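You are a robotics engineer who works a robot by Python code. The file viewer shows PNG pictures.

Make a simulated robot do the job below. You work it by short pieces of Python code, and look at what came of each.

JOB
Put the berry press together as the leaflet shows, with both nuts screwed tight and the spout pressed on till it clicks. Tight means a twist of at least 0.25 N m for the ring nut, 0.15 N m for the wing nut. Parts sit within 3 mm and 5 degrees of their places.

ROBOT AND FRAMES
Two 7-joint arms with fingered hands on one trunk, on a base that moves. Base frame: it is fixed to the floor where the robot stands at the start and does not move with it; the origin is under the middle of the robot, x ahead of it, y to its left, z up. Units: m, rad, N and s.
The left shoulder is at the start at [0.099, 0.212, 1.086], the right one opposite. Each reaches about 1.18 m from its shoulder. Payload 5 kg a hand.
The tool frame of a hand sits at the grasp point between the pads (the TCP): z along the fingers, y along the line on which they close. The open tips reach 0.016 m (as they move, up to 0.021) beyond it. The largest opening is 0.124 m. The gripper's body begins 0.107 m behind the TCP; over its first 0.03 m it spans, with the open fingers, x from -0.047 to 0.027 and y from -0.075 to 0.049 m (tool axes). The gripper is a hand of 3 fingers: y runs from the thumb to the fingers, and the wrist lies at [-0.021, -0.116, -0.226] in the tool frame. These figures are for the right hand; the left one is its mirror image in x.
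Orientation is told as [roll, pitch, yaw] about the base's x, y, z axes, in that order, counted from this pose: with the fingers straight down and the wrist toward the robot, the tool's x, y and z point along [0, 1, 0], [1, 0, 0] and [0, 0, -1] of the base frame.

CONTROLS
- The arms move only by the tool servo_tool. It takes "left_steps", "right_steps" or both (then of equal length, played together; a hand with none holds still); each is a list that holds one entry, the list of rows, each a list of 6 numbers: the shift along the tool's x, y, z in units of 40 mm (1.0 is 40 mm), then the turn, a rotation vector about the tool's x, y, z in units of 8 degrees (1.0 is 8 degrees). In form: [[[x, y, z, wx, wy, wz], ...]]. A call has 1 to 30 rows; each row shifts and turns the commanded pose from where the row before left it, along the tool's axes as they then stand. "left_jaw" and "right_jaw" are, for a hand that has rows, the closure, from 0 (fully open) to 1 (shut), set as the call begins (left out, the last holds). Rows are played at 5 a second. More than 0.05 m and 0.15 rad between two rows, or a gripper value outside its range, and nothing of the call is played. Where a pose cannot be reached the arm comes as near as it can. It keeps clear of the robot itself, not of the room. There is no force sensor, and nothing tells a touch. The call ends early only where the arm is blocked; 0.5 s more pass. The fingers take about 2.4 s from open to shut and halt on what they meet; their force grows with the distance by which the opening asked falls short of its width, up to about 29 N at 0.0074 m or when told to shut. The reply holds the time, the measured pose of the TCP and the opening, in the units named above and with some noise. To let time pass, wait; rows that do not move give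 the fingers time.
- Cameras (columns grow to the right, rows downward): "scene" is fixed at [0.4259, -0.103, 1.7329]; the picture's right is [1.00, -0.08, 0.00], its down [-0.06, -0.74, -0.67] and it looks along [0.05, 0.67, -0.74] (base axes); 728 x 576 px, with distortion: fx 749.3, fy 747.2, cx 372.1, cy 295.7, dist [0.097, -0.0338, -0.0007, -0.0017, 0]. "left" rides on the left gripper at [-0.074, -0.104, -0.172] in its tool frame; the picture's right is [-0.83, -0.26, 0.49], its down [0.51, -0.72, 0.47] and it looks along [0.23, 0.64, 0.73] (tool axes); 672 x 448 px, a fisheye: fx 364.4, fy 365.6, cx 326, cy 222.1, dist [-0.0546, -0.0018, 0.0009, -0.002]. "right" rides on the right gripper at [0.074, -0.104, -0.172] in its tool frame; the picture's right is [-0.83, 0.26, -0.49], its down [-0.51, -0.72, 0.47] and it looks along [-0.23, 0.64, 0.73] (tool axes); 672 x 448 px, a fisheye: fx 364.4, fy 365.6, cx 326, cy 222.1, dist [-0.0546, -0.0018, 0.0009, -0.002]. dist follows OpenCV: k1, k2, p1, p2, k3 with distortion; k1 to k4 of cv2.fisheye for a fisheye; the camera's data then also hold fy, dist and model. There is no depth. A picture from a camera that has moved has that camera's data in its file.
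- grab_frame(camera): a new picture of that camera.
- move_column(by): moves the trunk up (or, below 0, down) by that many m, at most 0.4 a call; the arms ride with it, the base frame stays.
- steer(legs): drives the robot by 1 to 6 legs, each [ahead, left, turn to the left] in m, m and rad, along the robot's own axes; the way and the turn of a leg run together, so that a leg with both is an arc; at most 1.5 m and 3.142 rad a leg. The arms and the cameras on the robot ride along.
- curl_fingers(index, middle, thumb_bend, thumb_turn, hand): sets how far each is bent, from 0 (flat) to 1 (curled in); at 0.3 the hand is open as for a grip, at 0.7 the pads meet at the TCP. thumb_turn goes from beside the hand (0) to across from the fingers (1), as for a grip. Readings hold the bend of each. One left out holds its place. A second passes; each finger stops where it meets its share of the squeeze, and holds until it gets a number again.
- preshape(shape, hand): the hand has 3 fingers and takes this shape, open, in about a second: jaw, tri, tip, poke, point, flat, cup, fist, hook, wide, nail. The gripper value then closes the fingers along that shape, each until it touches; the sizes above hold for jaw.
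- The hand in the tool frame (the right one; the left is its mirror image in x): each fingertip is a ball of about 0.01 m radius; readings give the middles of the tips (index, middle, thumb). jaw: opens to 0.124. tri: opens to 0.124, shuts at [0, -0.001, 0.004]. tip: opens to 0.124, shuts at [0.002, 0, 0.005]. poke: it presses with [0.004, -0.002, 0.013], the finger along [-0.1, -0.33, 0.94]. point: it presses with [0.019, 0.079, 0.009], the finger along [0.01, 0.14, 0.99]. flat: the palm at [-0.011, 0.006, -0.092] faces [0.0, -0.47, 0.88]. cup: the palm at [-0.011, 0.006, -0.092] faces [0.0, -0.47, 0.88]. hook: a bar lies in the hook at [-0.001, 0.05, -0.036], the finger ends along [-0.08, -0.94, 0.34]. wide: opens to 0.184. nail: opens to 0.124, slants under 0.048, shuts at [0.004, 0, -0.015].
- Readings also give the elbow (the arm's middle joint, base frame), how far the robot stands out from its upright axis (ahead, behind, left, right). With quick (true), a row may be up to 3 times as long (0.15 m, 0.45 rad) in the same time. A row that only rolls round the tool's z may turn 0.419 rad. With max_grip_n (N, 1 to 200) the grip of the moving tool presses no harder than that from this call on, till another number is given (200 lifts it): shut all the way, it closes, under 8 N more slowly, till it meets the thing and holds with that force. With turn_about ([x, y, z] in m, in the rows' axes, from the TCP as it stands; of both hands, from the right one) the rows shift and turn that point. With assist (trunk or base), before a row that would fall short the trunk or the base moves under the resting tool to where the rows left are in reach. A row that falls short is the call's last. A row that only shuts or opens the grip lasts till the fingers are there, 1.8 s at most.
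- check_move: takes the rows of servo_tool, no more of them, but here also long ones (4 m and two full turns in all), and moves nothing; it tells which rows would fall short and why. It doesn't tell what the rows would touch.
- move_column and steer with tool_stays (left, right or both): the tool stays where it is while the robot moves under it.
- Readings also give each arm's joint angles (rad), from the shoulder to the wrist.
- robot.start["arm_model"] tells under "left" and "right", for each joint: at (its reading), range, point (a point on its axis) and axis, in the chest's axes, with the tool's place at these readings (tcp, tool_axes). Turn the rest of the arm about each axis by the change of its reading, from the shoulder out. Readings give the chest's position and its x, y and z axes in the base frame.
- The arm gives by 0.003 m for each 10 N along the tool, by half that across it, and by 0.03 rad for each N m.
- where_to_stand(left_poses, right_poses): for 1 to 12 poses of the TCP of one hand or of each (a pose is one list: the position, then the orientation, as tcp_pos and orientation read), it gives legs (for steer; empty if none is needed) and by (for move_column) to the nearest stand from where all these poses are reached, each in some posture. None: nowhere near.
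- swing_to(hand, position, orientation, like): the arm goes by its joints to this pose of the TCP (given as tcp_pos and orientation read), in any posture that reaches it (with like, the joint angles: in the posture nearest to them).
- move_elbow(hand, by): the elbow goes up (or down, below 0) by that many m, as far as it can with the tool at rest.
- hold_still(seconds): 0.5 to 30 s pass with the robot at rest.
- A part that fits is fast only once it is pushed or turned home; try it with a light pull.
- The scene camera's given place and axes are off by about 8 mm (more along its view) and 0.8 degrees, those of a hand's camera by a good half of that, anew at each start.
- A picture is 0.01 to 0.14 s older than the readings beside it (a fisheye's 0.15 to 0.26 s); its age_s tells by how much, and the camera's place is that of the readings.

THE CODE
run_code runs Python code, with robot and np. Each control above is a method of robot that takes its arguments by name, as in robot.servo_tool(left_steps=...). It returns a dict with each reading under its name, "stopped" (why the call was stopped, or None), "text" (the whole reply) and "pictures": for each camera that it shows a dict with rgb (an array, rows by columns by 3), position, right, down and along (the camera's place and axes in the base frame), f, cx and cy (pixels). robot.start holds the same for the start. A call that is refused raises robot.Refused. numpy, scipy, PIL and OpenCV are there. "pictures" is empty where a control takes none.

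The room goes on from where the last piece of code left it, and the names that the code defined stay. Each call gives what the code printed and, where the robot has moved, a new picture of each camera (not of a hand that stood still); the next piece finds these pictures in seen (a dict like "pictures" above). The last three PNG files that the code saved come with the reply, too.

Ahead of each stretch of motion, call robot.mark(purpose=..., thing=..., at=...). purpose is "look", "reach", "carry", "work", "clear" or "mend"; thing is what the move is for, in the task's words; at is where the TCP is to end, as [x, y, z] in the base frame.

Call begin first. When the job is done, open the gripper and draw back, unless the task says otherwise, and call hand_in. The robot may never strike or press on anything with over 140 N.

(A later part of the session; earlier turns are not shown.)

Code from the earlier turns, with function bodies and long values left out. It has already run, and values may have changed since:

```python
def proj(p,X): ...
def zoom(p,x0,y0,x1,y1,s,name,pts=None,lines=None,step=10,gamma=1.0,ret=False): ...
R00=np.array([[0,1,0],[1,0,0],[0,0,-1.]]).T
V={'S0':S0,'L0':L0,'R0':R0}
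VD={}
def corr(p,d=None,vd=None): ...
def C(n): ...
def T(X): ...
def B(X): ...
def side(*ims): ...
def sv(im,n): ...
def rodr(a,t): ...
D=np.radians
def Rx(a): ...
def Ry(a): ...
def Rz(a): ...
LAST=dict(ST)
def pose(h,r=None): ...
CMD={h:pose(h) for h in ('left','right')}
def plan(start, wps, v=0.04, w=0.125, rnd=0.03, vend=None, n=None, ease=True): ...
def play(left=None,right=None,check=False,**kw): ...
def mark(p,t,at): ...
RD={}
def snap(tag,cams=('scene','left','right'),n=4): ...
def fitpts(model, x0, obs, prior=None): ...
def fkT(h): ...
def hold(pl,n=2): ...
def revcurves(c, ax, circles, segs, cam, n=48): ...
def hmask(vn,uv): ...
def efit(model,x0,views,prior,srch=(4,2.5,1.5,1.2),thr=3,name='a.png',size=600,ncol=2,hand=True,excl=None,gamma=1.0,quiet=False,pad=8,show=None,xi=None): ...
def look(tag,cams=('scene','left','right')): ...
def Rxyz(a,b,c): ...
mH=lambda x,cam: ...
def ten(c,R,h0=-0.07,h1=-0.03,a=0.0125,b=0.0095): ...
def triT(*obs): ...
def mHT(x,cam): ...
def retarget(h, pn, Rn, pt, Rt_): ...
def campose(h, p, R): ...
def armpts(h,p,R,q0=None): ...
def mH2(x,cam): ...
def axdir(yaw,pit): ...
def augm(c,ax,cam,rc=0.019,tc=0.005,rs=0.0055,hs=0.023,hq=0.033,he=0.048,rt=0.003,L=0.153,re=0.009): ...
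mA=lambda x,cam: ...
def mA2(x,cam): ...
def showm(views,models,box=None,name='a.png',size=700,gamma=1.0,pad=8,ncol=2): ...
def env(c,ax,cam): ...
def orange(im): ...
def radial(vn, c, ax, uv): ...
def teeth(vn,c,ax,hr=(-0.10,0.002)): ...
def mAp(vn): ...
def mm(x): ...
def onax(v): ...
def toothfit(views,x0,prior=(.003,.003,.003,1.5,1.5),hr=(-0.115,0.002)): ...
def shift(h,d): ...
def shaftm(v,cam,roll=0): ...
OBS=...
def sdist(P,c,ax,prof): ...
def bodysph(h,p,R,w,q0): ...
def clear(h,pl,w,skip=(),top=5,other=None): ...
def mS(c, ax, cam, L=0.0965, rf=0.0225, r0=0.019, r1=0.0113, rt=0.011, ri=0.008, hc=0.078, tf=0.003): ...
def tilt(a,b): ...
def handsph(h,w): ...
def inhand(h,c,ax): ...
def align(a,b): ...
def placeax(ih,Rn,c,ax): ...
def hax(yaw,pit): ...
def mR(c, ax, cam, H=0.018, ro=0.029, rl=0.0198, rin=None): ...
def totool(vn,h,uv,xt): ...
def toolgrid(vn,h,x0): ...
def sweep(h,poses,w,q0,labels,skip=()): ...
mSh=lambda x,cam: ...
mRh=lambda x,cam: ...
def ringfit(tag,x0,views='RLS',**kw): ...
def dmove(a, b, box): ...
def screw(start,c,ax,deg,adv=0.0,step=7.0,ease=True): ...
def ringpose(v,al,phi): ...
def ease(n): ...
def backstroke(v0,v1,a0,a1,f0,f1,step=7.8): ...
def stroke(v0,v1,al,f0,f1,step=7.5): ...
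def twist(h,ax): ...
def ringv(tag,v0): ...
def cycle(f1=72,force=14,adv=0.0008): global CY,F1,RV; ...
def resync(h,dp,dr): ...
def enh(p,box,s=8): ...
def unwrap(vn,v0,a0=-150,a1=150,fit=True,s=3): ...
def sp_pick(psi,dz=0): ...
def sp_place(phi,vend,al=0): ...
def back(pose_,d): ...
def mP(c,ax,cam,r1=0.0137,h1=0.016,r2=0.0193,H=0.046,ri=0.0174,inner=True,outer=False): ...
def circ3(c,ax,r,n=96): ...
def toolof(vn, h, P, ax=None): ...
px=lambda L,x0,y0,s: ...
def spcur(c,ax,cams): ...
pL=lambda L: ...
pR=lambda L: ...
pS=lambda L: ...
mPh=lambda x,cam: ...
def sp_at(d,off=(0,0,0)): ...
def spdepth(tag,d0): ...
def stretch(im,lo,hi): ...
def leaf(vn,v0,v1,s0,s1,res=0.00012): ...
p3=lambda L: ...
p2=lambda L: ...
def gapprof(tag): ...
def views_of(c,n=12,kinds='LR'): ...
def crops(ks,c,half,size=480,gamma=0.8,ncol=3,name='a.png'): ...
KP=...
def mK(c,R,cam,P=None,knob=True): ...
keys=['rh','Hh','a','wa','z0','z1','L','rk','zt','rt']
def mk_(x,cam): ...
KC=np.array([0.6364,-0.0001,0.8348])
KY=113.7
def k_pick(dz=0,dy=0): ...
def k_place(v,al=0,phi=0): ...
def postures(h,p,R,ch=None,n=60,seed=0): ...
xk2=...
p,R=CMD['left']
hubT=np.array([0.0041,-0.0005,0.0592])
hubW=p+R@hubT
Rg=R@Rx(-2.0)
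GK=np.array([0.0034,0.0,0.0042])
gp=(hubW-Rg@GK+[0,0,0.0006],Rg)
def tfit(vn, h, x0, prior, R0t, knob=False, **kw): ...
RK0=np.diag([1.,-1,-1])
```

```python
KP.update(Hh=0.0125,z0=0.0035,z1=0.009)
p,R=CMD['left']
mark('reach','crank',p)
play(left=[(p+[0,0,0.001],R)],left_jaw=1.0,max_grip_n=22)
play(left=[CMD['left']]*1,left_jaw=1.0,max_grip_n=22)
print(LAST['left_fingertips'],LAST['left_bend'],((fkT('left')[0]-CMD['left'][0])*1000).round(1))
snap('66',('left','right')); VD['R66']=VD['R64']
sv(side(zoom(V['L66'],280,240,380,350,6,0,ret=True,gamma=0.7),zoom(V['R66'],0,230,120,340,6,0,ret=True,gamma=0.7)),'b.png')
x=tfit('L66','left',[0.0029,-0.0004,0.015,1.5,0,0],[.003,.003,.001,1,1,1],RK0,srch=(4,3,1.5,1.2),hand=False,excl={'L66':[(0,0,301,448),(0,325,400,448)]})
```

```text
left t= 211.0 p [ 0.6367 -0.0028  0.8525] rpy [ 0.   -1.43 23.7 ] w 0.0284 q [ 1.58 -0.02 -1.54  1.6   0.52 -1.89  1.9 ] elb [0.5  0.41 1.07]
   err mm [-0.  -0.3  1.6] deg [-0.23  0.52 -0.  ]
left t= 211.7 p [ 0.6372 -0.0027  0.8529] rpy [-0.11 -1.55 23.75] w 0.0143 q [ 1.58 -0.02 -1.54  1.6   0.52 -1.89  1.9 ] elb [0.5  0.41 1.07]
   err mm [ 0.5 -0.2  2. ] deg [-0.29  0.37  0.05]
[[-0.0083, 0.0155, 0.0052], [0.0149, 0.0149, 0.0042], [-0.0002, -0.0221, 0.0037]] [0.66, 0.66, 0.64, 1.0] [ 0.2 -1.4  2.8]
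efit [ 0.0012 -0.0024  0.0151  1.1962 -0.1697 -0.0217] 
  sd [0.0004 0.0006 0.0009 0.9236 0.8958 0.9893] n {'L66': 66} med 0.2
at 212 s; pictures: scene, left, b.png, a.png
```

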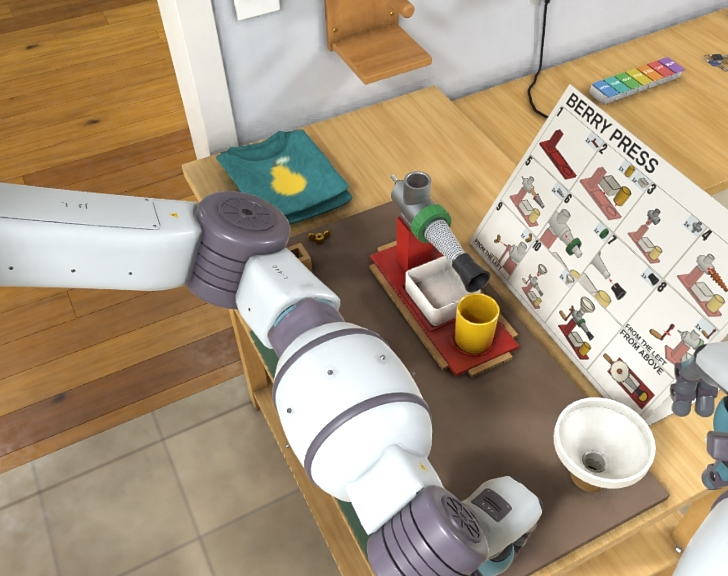

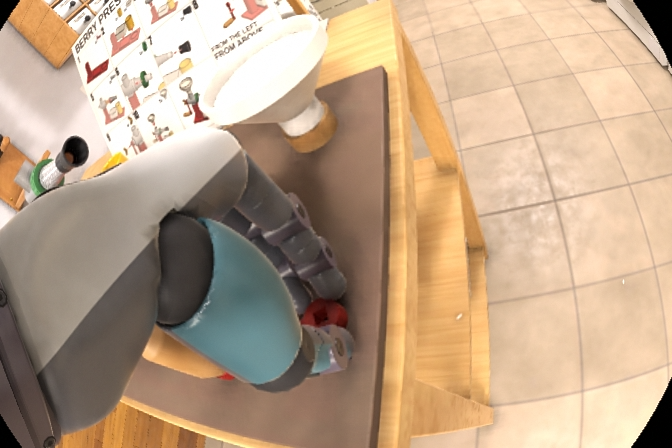

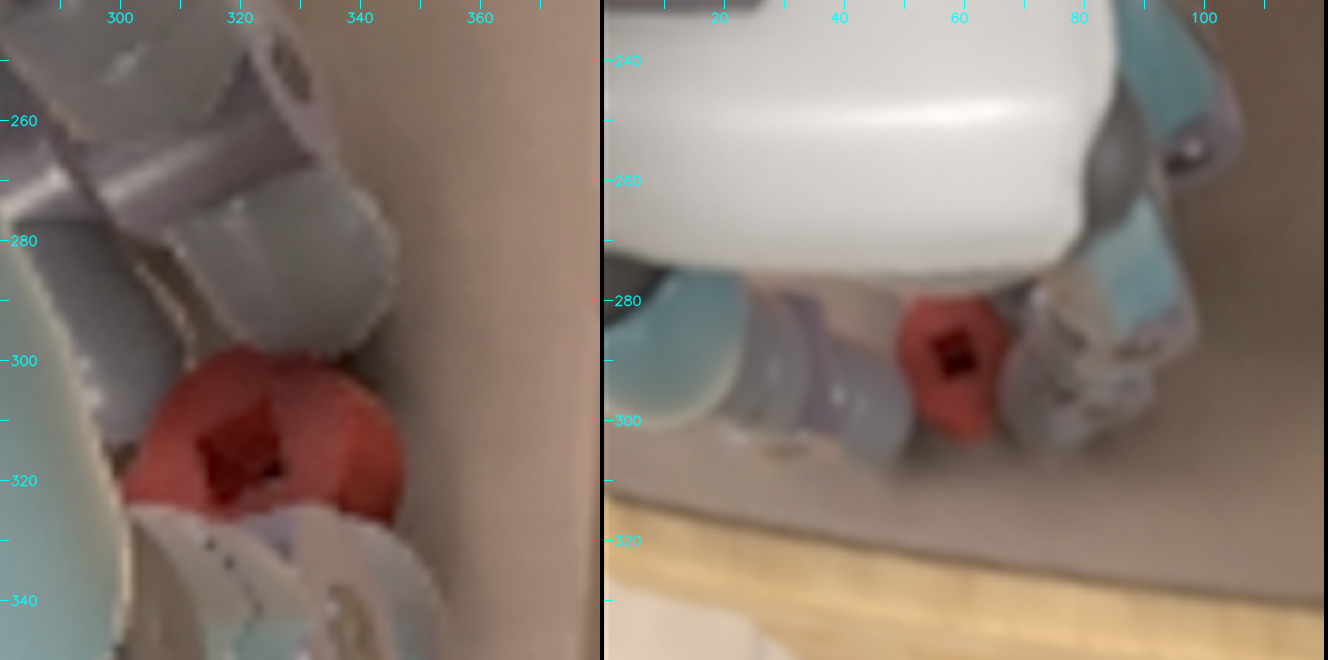

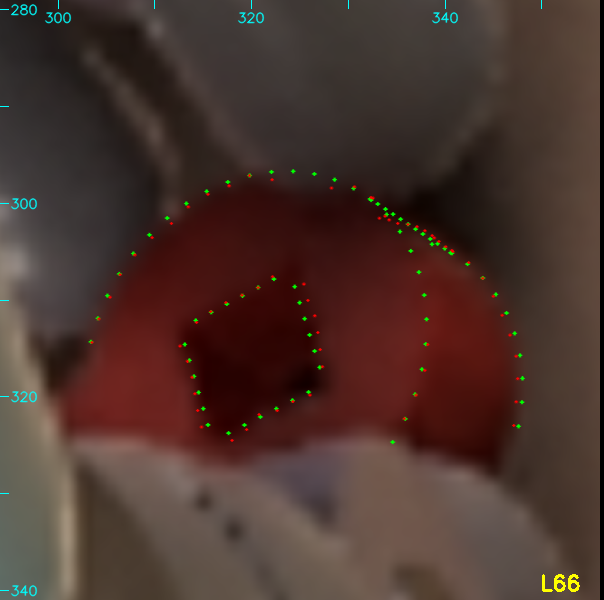

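```python
p,R=CMD['left']; p=p+[0,0,0.0005]
Rk=Rz(KY); c0=p+R@[0.0012,-0.0024,0.0151]; piv=c0+Rk@[0.095,0,0]
def pivot(th,lift): dR=rodr(Rk[:,1],D(th)); return (piv+dR@(p-piv)+[0,0,lift],dR@R)
pl=[pivot(t,l) for t,l in ((2,0.001),(7,0.002),(14,0.003),(21,0.004),(27,0.005),(30,0.006))]
clear('left',pl,0.016,skip=('knob',))
mark('carry','crank',pl[-1][0])
play(left=hold(pl,1))
print(LAST['left_fingertips'],LAST['left_bend'],((fkT('left')[0]-CMD['left'][0])*1000).round(1))
look('67',('left','right'))
sv(side(zoom(V['L66'],200,240,380,400,4,0,ret=True,gamma=0.7),zoom(V['L67'],200,240,380,400,4,0,ret=True,gamma=0.7)),'b.png')
x=tfit('L67','left',[0.0012,-0.0024,0.015,1.5,0,0],[.003,.003,.001,2,4,2],RK0,srch=(4,3,1.5,1.2),hand=False,excl={'L67':[(0,0,301,448),(0,325,400,448)]})
```

```text
clear(6 rows): ['table 7mm thumb@0', 'hopper 59mm middle@0', 'block 136mm elbow@5', 'arm 149mm cam@1', 'shirt 194mm elbow@5'] joint margin 0.13 j 6
left t= 213.6 p [0.6288 0.0153 0.9028] rpy [-30.08  -1.66  24.56] w 0.0102 q [ 1.5   0.22 -1.48  1.96  0.26 -1.66  2.18] elb [0.48 0.52 1.03]
   err mm [ 0.3 -0.9 -0.7] deg [-0.09  0.04 -0.15]
[[-0.0099, 0.0104, 0.0036], [0.0151, 0.016, 0.0048], [-0.0001, -0.0127, 0.0018]] [0.7, 0.66, 0.66, 1.0] [ 0.5 -1.5  0.9]
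L67 pts 20 edges 161 shift(table) mm [ 0.4 -3.6 -0.2] rot mrad [ 0.2 -3.6 -5.3] med 0.32
R67 pts 29 edges 143 shift(table) mm [-0.9 -0.2 -1.5] rot mrad [ 0.6  4.9 -0.4] med 0.32
efit [ 0.0023 -0.0038  0.0151  2.1161  6.3256 -0.0689] 
  sd [0.0005 0.0007 0.001  1.8072 1.8371 1.9782] n {'L67': 34} med 0.19
at 214 s; pictures: scene, left, b.png, a.png
```

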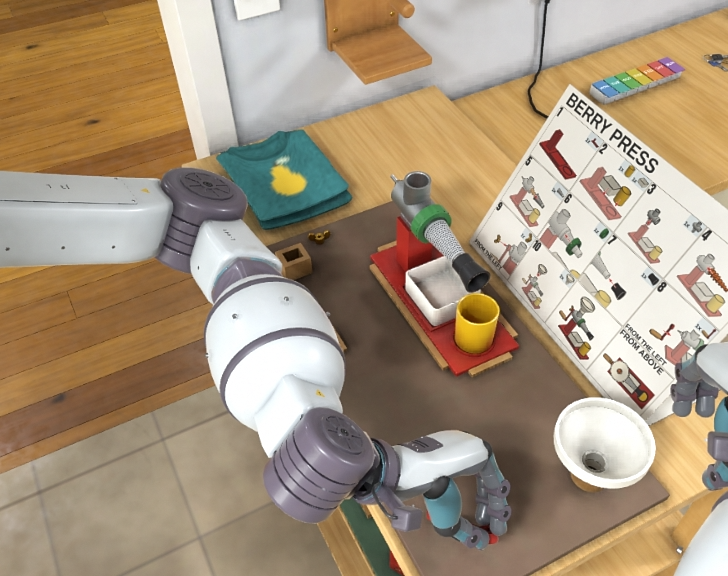

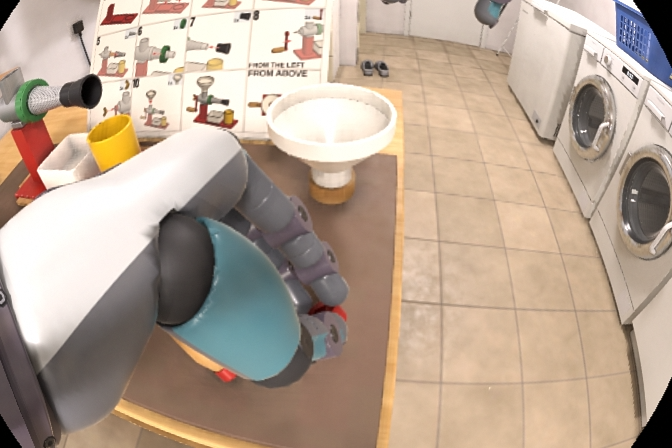

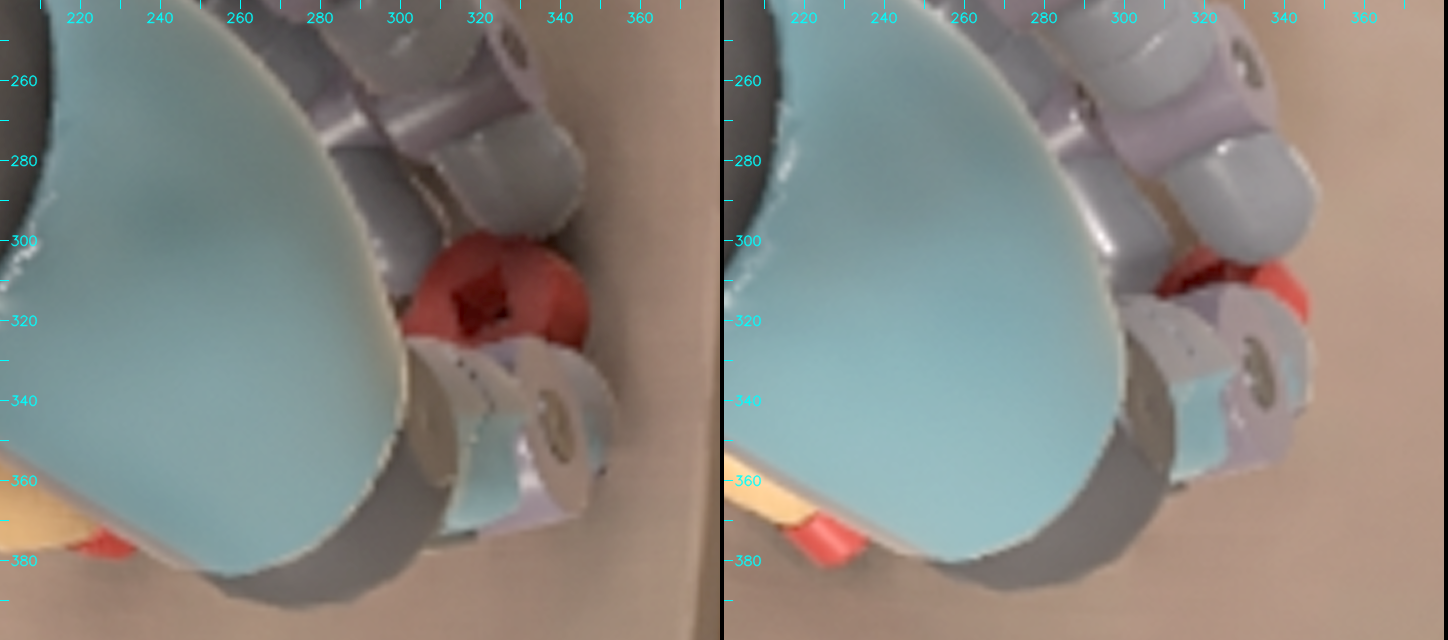

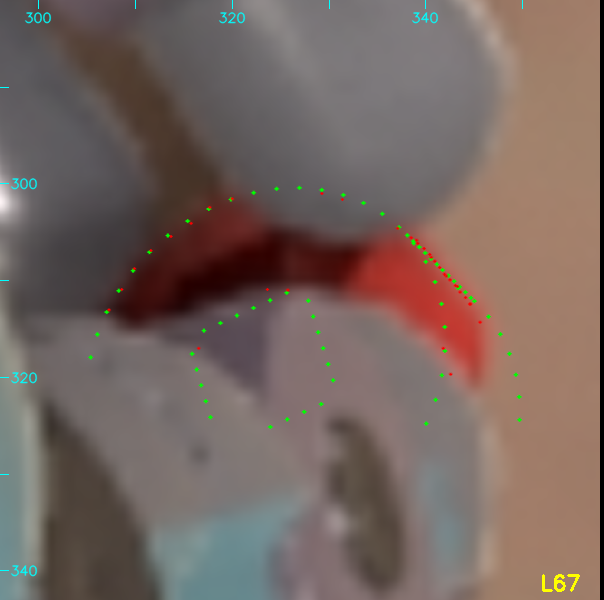

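```python
snap('67',('scene',))
sv(side(zoom(V['R66'],0,130,180,330,4,0,ret=True,gamma=0.7),zoom(V['R67'],0,130,180,330,4,0,ret=True,gamma=0.7)),'a.png')
sv(side(zoom(V['S67'],400,460,530,576,6,0,ret=True,gamma=0.7),zoom(V['L67'],150,280,360,400,3.5,0,ret=True,gamma=0.7)),'b.png')
```

```text
at 214 s; pictures: a.png, b.png
```

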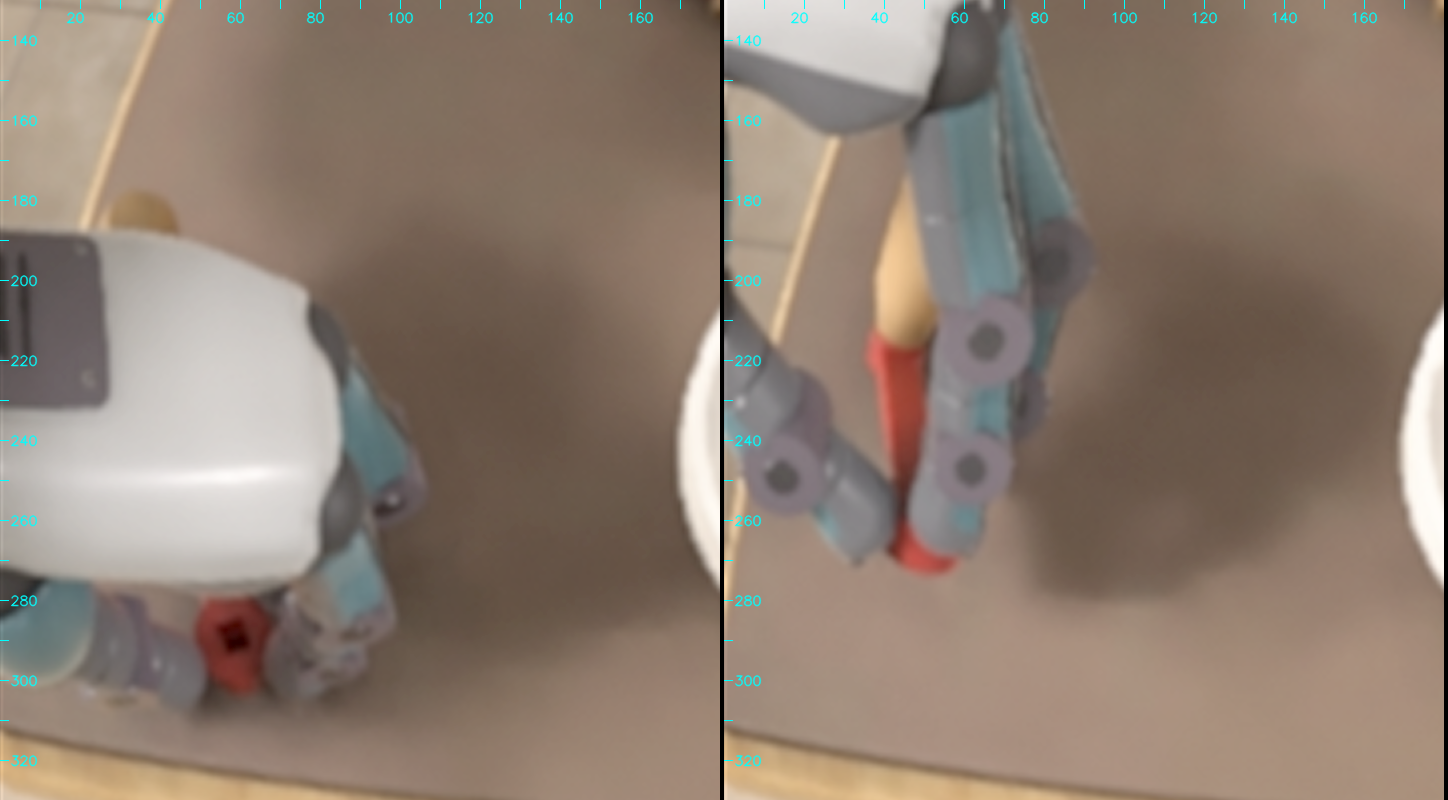

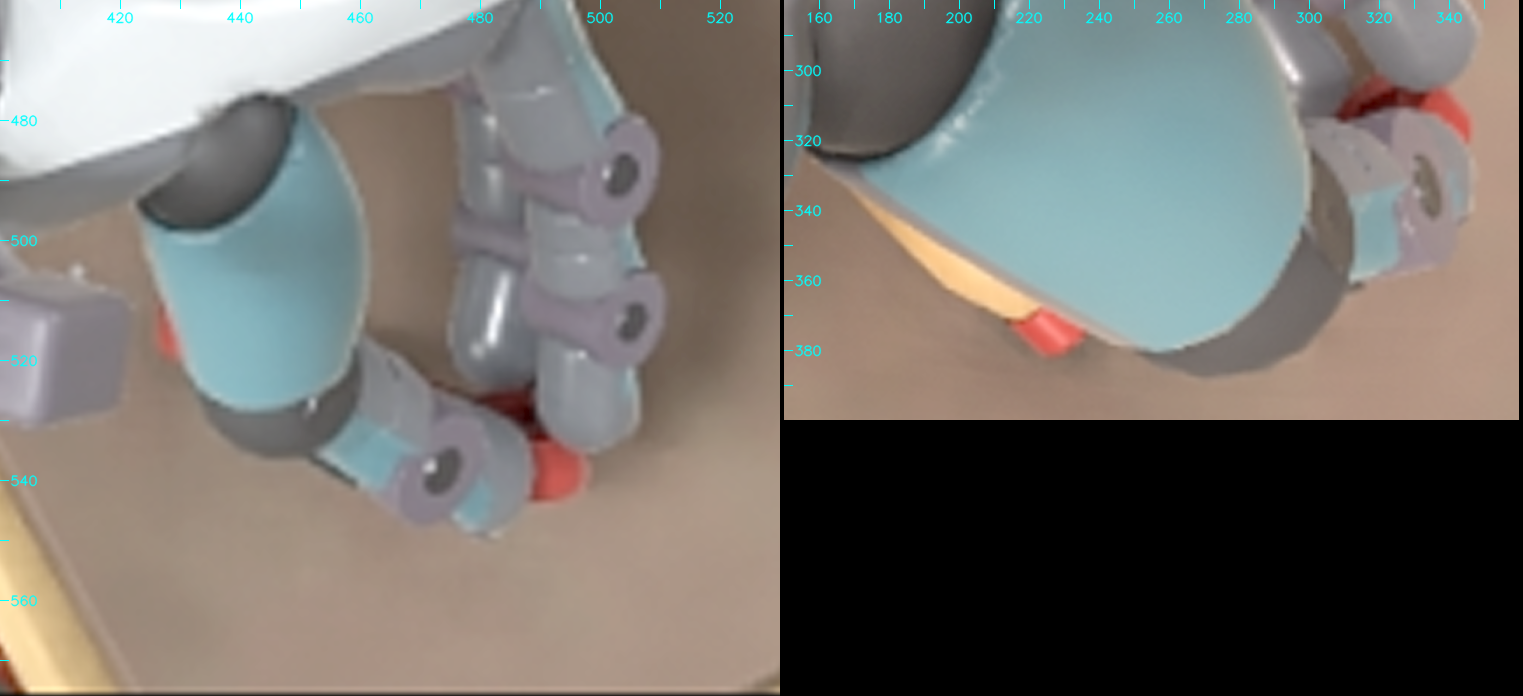

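```python
sv(side(zoom(V['R67'],20,165,90,285,7,0,ret=True,gamma=0.7),zoom(V['L67'],160,325,250,390,7,0,ret=True,gamma=0.7)),'a.png')
pk,Rk67=pose('left')
def kpose(x): return np.array(x[:3]),Rz(x[3])@Ry(x[4])@Rx(x[5])
print(pk+Rk67@[0.002,-0.002,0.015])
xg=np.r_[pk+Rk67@[0.002,-0.002,0.015],KY,27,25]
showm(['R67','L67','S67'],[lambda cam:mK(*kpose(xg),cam)],name='b.png',size=480,ncol=3,gamma=0.7)
```

```text
[0.62973269 0.00940994 0.8887656 ]
at 214 s; pictures: a.png, b.png
```

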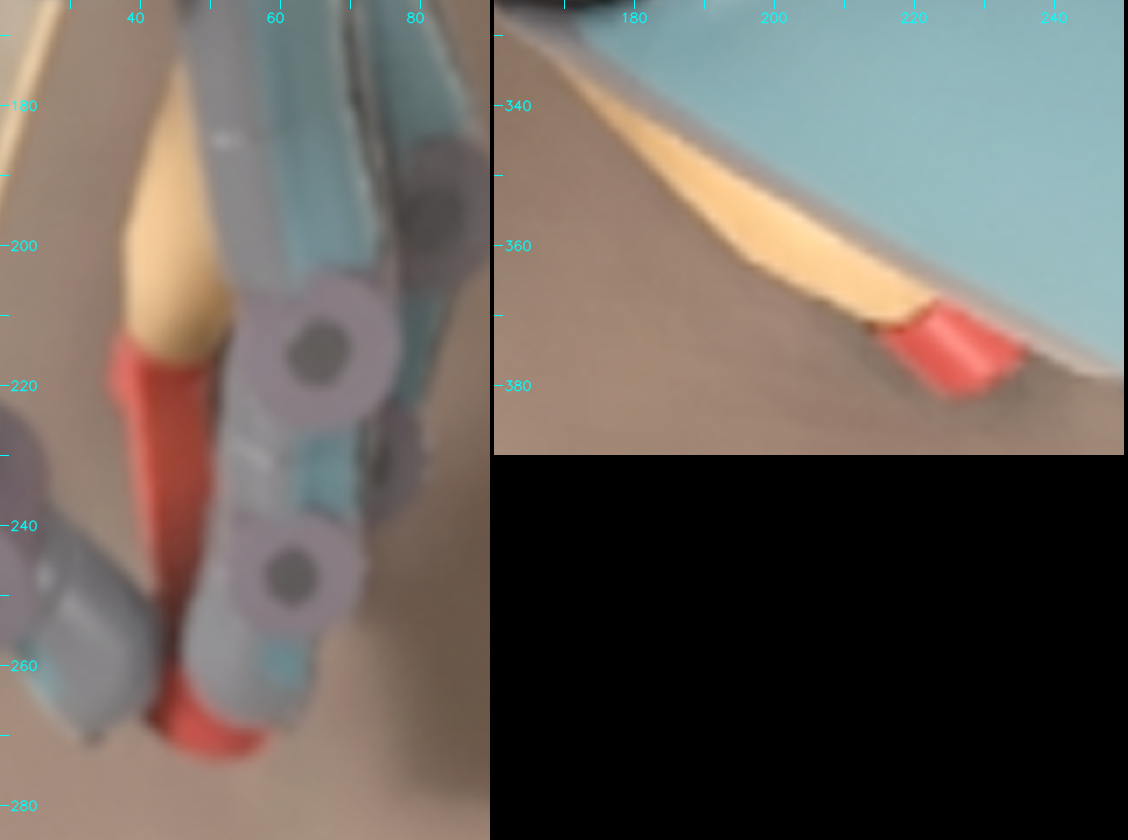

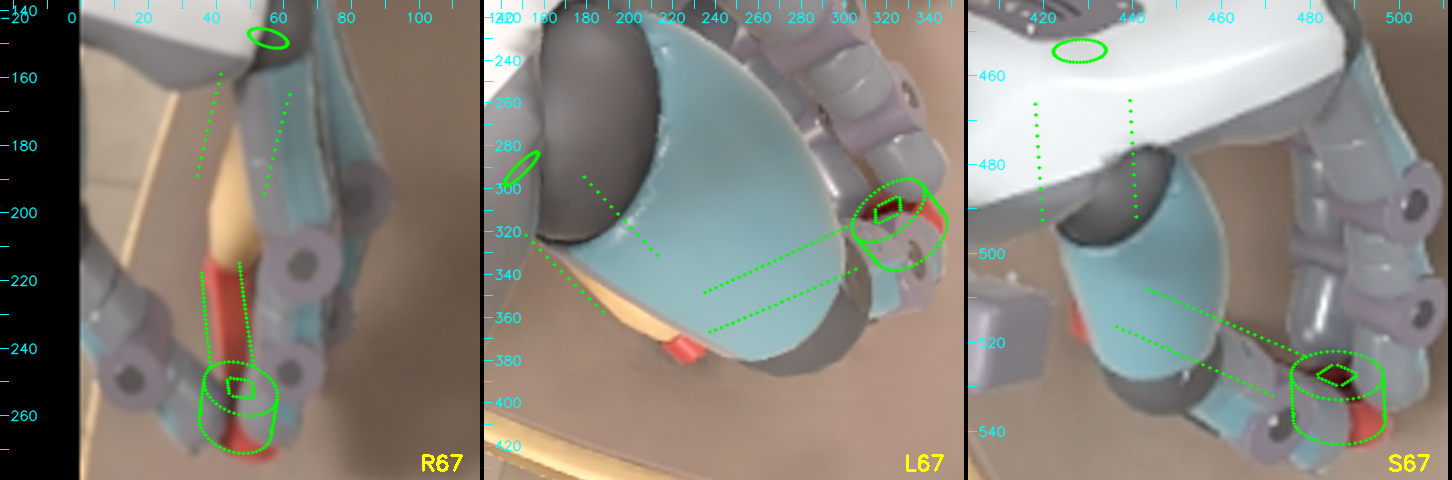

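```python
def kcur(c,R,cams,zk0=0.030,rk0=0.008,rb=0.0095):
    P=KP; z=R[:,2]; k=c+R[:,0]*P['L']; W=lambda a,b:c+np.linspace(a,b,8)@R.T
    d={'hb':circ3(c,z,P['rh']),'ht':circ3(c+z*P['Hh'],z,P['rh']),'bb':circ3(k,z,rb),'kb':circ3(k+z*P['Hh'],z,rk0),'kt':circ3(k+z*P['zt'],z,P['rt'])}
    for sy in (1,-1):
        for nm,zz in (('t',P['z1']),('b',P['z0'])): d['a%s%s'%('+' if sy>0 else '-',nm)]=W([0.01,sy*P['wa'],zz],[0.08,sy*P['wa'],zz])
    for n,cam in cams.items():
        s=revcurves(k,z,[],[(P['Hh']-0.001,rk0,zk0+0.001,P['rk']),(zk0-0.003,P['rk'],P['zk1']+0.003,P['rk']+1e-6)],cam)
        d[n+'k']=np.vstack([s[0],s[2],[k+z*0.3],s[3][::-1],s[1][::-1]])
        s=revcurves(k,z,[],[(-0.002,rb,0.015,rb+1e-6)],cam); d[n+'b']=np.vstack([s[0],[k+z*0.3],s[1][::-1]])
        s=revcurves(c,z,[],[(-0.002,P['rh'],0.015,P['rh']+1e-6)],cam); d[n+'h']=np.vstack([s[0],[c+z*0.3],s[1][::-1]])
    return d
cams={k:T(C(k+'67')['position']) for k in 'LRS'}
pR=lambda L:px(L,20,165,7); pL=lambda L:px([(a-494,b) for a,b in L],160,325,7)
obs=[('R67','Rk',pR([(178,70),(150,150),(125,235),(127,300)])),('R67','kb',pR([(165,362),(200,362)])),('R67','hb',pR([(150,722),(190,755),(230,760),(265,745)])),('R67','a+b',pR([(128,430),(140,540)])),
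('L67','Lk',pL([(560,65),(650,165),(745,260),(810,295),(865,322)])),('L67','Lb',pL([(885,340),(940,388)])),('L67','bb',pL([(965,397),(1000,380),(1025,355)])),('L67','hb',[(344.5,311),(346,317)]),('L67','Lh',[(339.3,305.7)]),('L67','ht',[(316,303.5),(310,310)]),
('S67','hb',px([(540,500),(570,497),(588,470)],400,460,6))]
xk67=fitpts(lambda x:kcur(*kpose(x),cams,x[6],x[7],x[8]),np.r_[xg,0.030,0.008,0.0095],obs,[.005,.005,.005,5,5,15,.005,.002,.001])
c_,R_=kpose(xk67); print('boss low z',kcur(c_,R_,{})['bb'][:,2].min(),'in tool',Rk67.T@(c_-pk),np.round(Rk67.T@R_,2))
ims=[]
for vn,box,s in (('R67',(20,165,90,285),5),('L67',(150,280,360,400),4)):
    d=kcur(c_,R_,{vn[0]:cams[vn[0]]},*xk67[6:]); ims.append(zoom(V[vn],*box,s,0,ret=True,gamma=0.7,lines=[proj(C(vn),B(v_)) for k_,v_ in d.items() if len(k_)!=2 or k_[0] not in 'LR']))
sv(side(*ims),'b.png')
```

```text
fit [  0.6323   0.0099   0.8813 114.9854  29.6241  30.3435   0.0256   0.01     0.009 ] sd [0.0003 0.0001 0.0005 0.4465 0.3254 0.9699 0.0028 0.0004 0.0004] rms 0.7
boss low z 0.8330488246569603 in tool [0.00524516 0.00031217 0.02177536] [[ 1.   -0.02  0.  ]
 [-0.02 -0.85  0.52]
 [-0.01 -0.52 -0.85]]
at 214 s; pictures: b.png
```

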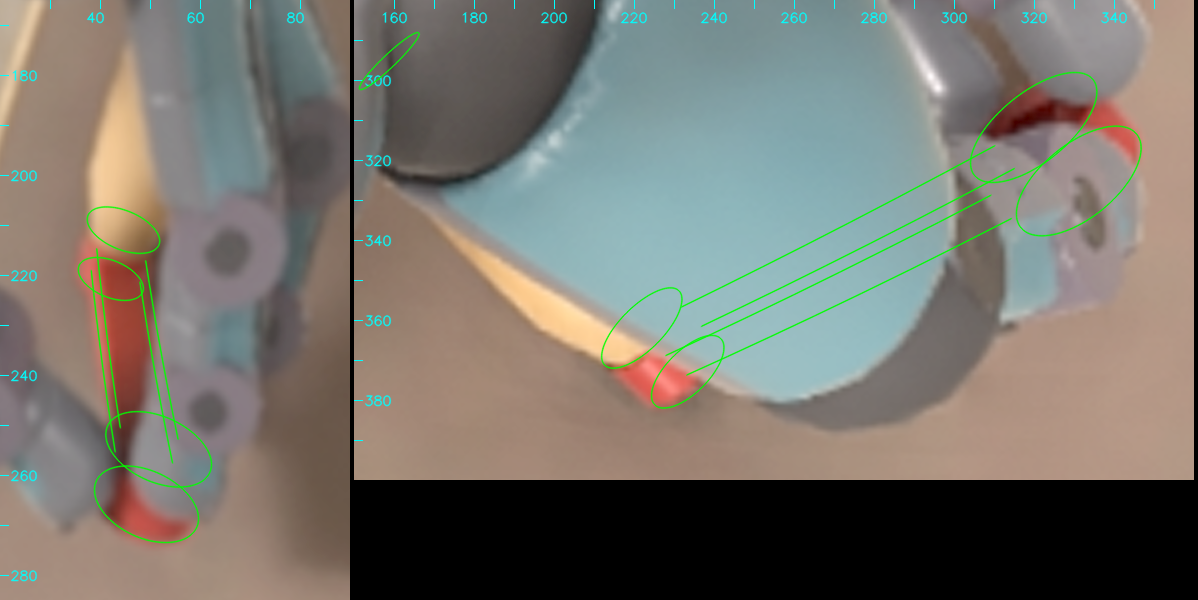

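```python
c_,R_=kpose(xk67); b0=c_+R_[:,0]*0.085
def kset(t):
    R=Rz(xk67[3])@Ry(xk67[4]*(1-t))@Rx(xk67[5]*(1-t)+2*t); low=circ3(np.zeros(3),R[:,2],0.009)[:,2].min()
    b=np.r_[b0[:2],0.8335+0.001*t-low]; return retarget('left',c_,R_,b-R[:,0]*0.085,R)
pl=[kset(t) for t in (0.1,0.28,0.46,0.64,0.81,0.94,1.0)]
clear('left',pl,0.012,skip=('knob',)); print(pl[-1][0])
r=play(left=pl,check=True)
if 'every row' in r['text']:
    mark('mend','crank',pl[-1][0])
    play(left=hold(pl,1))
    print(LAST['left_fingertips'],LAST['left_bend'])
    look('68')
    sv(side(zoom(V['R68'],0,130,130,330,4,0,ret=True,gamma=0.7),zoom(V['L68'],150,230,380,410,4,0,ret=True,gamma=0.7)),'b.png')
```

```text
row 4 ik err 0.015
  row 5 ik err 0.03
  row 6 ik err 0.03
clear(7 rows): ['table -1mm thumb@6', 'hopper 75mm index@0', 'block 137mm elbow@0', 'arm 174mm cam@1', 'shirt 203mm elbow@0'] joint margin 0.0 j 6
[ 0.62846082 -0.00911696  0.85458682]
every row is in reach
left fingertips at the last pose, as now bent (base frame): [[0.598, 0.238, 0.856], [0.583, 0.26, 0.858], [0.576, 0.229, 0.846]]
left t= 215.6 p [ 0.63   -0.0097  0.8556] rpy [  0.17 -29.45  23.81] w 0.0098 q [ 1.81 -0.2  -1.98  1.58  0.49 -2.01  2.24] elb [0.52 0.33 1.16]
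   err mm [ 1.5 -0.6  1. ] deg [-0.14  0.21  0.07]
[[-0.0085, 0.0117, 0.0044], [0.0163, 0.0172, 0.007], [0.0017, -0.0111, 0.0019]] [0.7, 0.65, 0.67, 1.0]
L68 pts 11 edges 46 shift(table) mm [ 4.2 -5.3 -4.3] rot mrad [  2.6 -17.4  -0.5] med 0.58
R68 pts 28 edges 143 shift(table) mm [-0.7  0.6 -1. ] rot mrad [ 0.6  4.2 -0.5] med 0.26
at 216 s; pictures: scene, left, b.png
```

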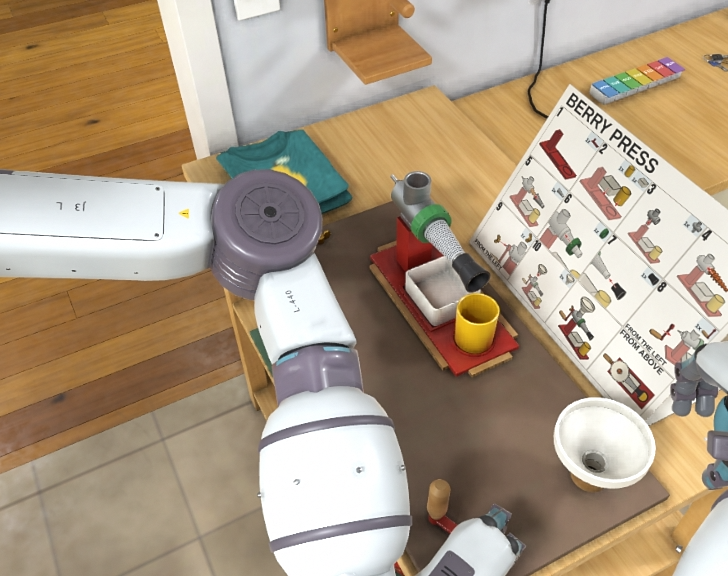

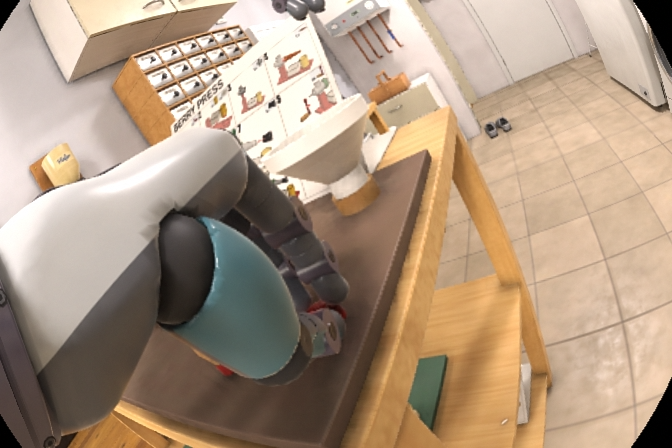

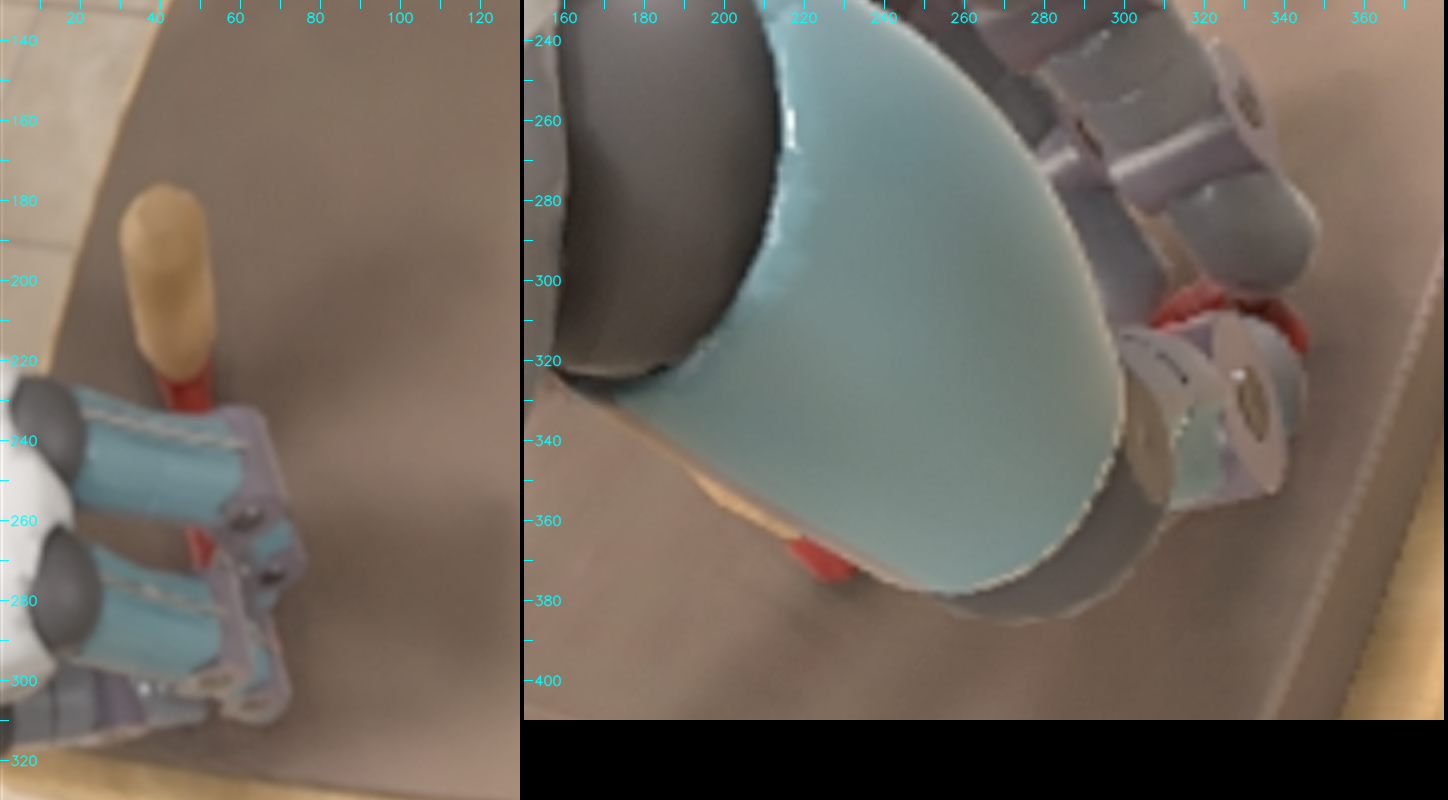

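```python
KP.update(zk0=0.026,rb=0.009)
ex={'R68':[(0,224,130,330)],'S68':[(432,518,540,576)]}
xk68=efit(lambda x,cam:mK(*kpose(x),cam),[0.637,0.0,0.8348,115,0,2],['R68','S68'],[.003,.003,.0005,2,0.5,8],srch=(4,3,1.5,1.2),excl=ex,size=400,name='a.png')
c_,R_=kpose(xk68); print('knob base',c_+R_[:,0]*0.085)
p0,R0_=pose('left',RD['L66'])
for dl in (0,15,25,35,45):
    P=p0+R0_@np.array([0.0035-0.085*np.sin(D(dl)),0.085*np.cos(D(dl)),0.005+0.036-0.0125]); print(dl,proj(corr(V['L66']),B(P)).round())
VD['L63']=VD['L55']
crops(['L41','L52','L63','S64'],onax(0.527),0.024,size=360,ncol=4,name='b.png',gamma=0.9)
```

```text
efit [  0.6386   0.       0.8345 113.4853   0.3566   4.4715] 
  sd [0.0019 0.0008 0.0004 1.4333 0.3859 0.6875] n {'R68': 53, 'S68': 57} med 0.18
knob base [0.60473092 0.07796569 0.83394051]
0 [[305. 228.]]
15 [[330. 216.]]
25 [[348. 211.]]
35 [[366. 209.]]
45 [[384. 210.]]
L41 origin [349. 160.] scale 5
L52 origin [350. 159.] scale 5
L63 origin [352. 161.] scale 5
S64 origin [382. 167.] scale 12
at 216 s; pictures: a.png, b.png
```

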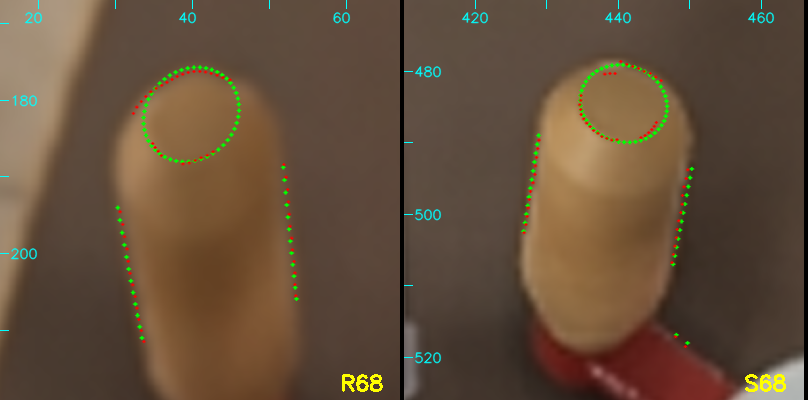

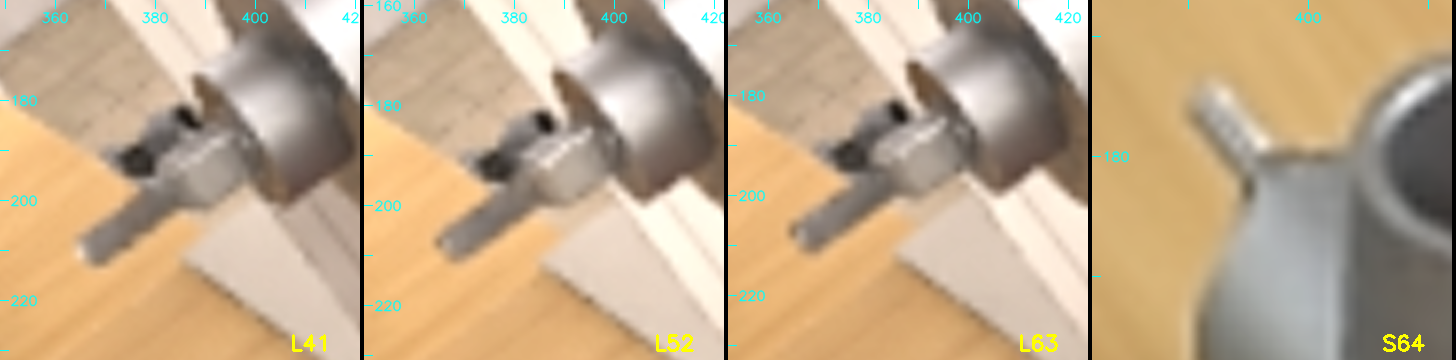

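```python
OBS['knob']=(np.array([0.604,0.078,0.833]),np.array([0,0,1.]),[(0,0.013),(0.08,0.013)])
p,R=CMD['left']
rel=[(p+[0,0,dz],R) for dz in (0.001,0.004,0.008,0.013)]
DL=22; GK=np.array([0.0035,-0.0015,0.0045]); HG=0.036
def kn_pick(kb,yaw,dz=0): R=Rz(yaw-180+DL)@R00; return (np.r_[kb[:2],0.8348+HG+dz]-R@GK,R)
kb=np.array([0.6035,0.0775]); hv=kn_pick(kb,113.5,0.052)
w1=(np.array([0.63,0.0,0.915]),Rz(10)@Ry(-15)@R00); w2=(np.array([0.612,0.05,0.95]),Rz(-28)@Ry(-4)@R00)
pl=plan(rel[-1],[w1,w2,hv],v=0.03,rnd=0.02)
clear('left',rel+pl,0.055)
r=play(left=rel+pl,check=True)
if 'every row' in r['text']:
    mark('mend','crank',hv[0])
    play(left=hold(rel+pl,2),left_jaw=0.56)
    look('69')
    xk69=efit(lambda x,cam:mK(*kpose(x),cam),[0.638,0.0,0.8348,113.5,0,0],['R69','L69','S69'],[.004,.004,.0005,3,0.2,0.2],srch=(4,3,1.5,1.2),size=480,ncol=3)
```

```text
clear(17 rows): ['table -10mm thumb@0', 'knob 13mm thumb@14', 'hopper 69mm middle@7', 'arm 157mm middle@10', 'cup 234mm middle@16'] joint margin 0.0 j 6
every row is in reach
left fingertips at the last pose, as now bent (base frame): [[0.534, 0.291, 0.922], [0.548, 0.312, 0.921], [0.517, 0.308, 0.926]]
left t= 219.7 p [0.6026 0.074  0.9263] rpy [  0.    -0.06 -44.31] w 0.0533 q [ 1.99  0.39 -1.79  1.99  0.89 -0.99  1.08] elb [0.52 0.61 1.25]
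   err mm [ 0.5  0.1 -1. ] deg [-0.04 -0.04  0.19]
L69 pts 0 edges 45 shift(table) mm [-0.2 -1.8 -0.6] rot mrad [ 0.6  0.8 -1.9] med 0.31
R69 pts 27 edges 150 shift(table) mm [-0.8 -0.1 -1.5] rot mrad [ 1.1  4.4 -0.4] med 0.27
efit [  0.6403  -0.001    0.835  114.2658  -0.1335   0.035 ] 
  sd [0.0001 0.0001 0.0002 0.1699 0.1722 0.1572] n {'R69': 162, 'L69': 161, 'S69': 198} med 0.41
at 220 s; pictures: scene, left, a.png
```

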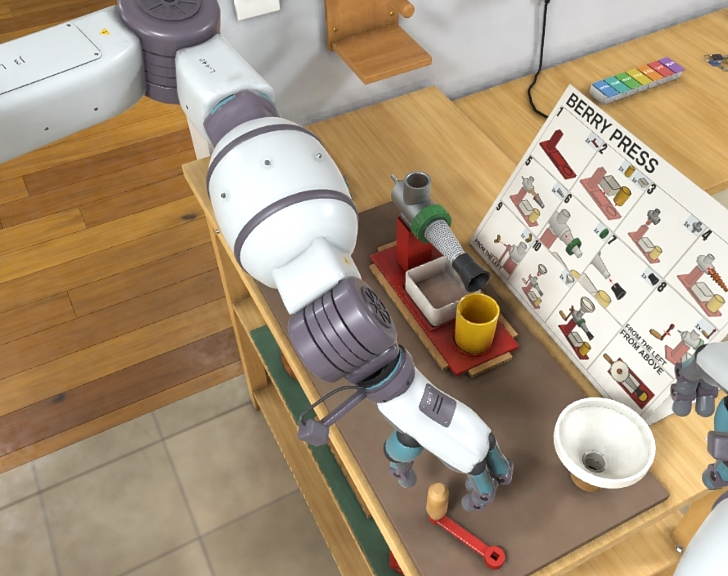

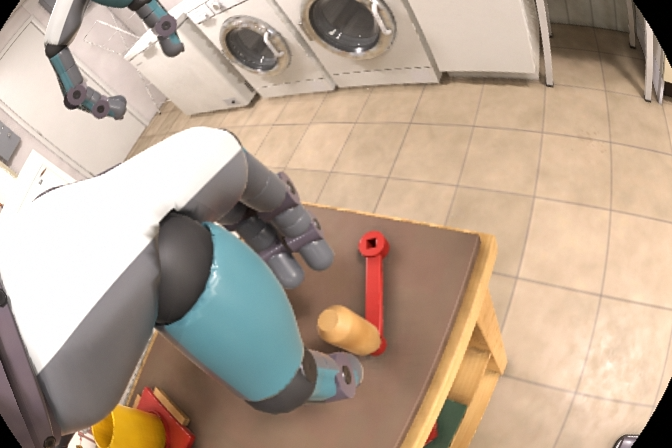

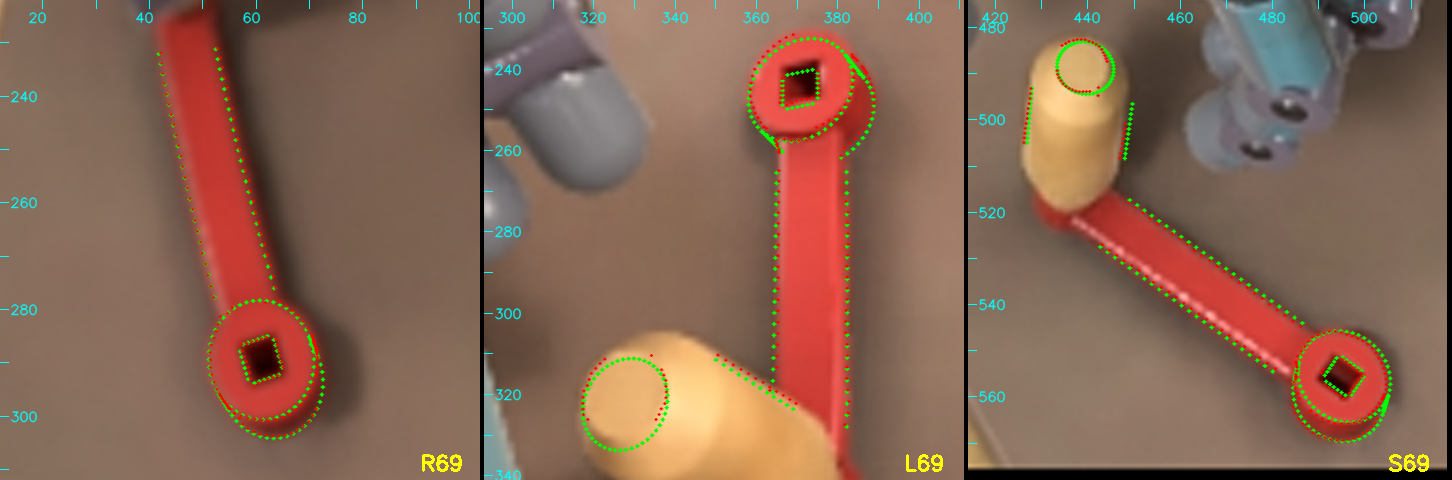

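```python
VD.pop('L69',None)
x0=[0.640,-0.001,0.835,114.2]+[KP[k] for k in keys]
xk=efit(mk_,x0,['L69'],[.003,.003,.0005,2,.0005,.001,.0005,.0005,.001,.001,.0003,.0005,.001,.0005],size=900,srch=(3,2,1.5,1.2),hand=False)
print(dict(zip(keys,xk[4:].round(4).tolist())))
Rk=Rz(xk[3]); kbw=xk[:3]+Rk[:,0]*xk[10]
print('knob grip point in tool',toolof('L69','left',kbw+[0,0,HG],-Rk[:,0]))
```

```text
efit [  0.6415  -0.0008   0.8351 114.0248   0.0118   0.0124   0.0042   0.0065   0.0033   0.0085   0.0851   0.0127   0.0784   0.0071] 
  sd [0.0003 0.0002 0.0005 0.2602 0.0001 0.0005 0.0002 0.0003 0.0008 0.0008 0.0002 0.0002 0.0006 0.0001] n {'L69': 221} med 0.15
{'rh': 0.0118, 'Hh': 0.0124, 'a': 0.0042, 'wa': 0.0065, 'z0': 0.0033, 'z1': 0.0085, 'L': 0.0851, 'rk': 0.0127, 'zt': 0.0784, 'rt': 0.0071}
knob grip point in tool (array([0.00507941, 0.00094479, 0.05517337]), array([-0.36911775,  0.92938217,  0.00092938]))
at 220 s; pictures: a.png
```

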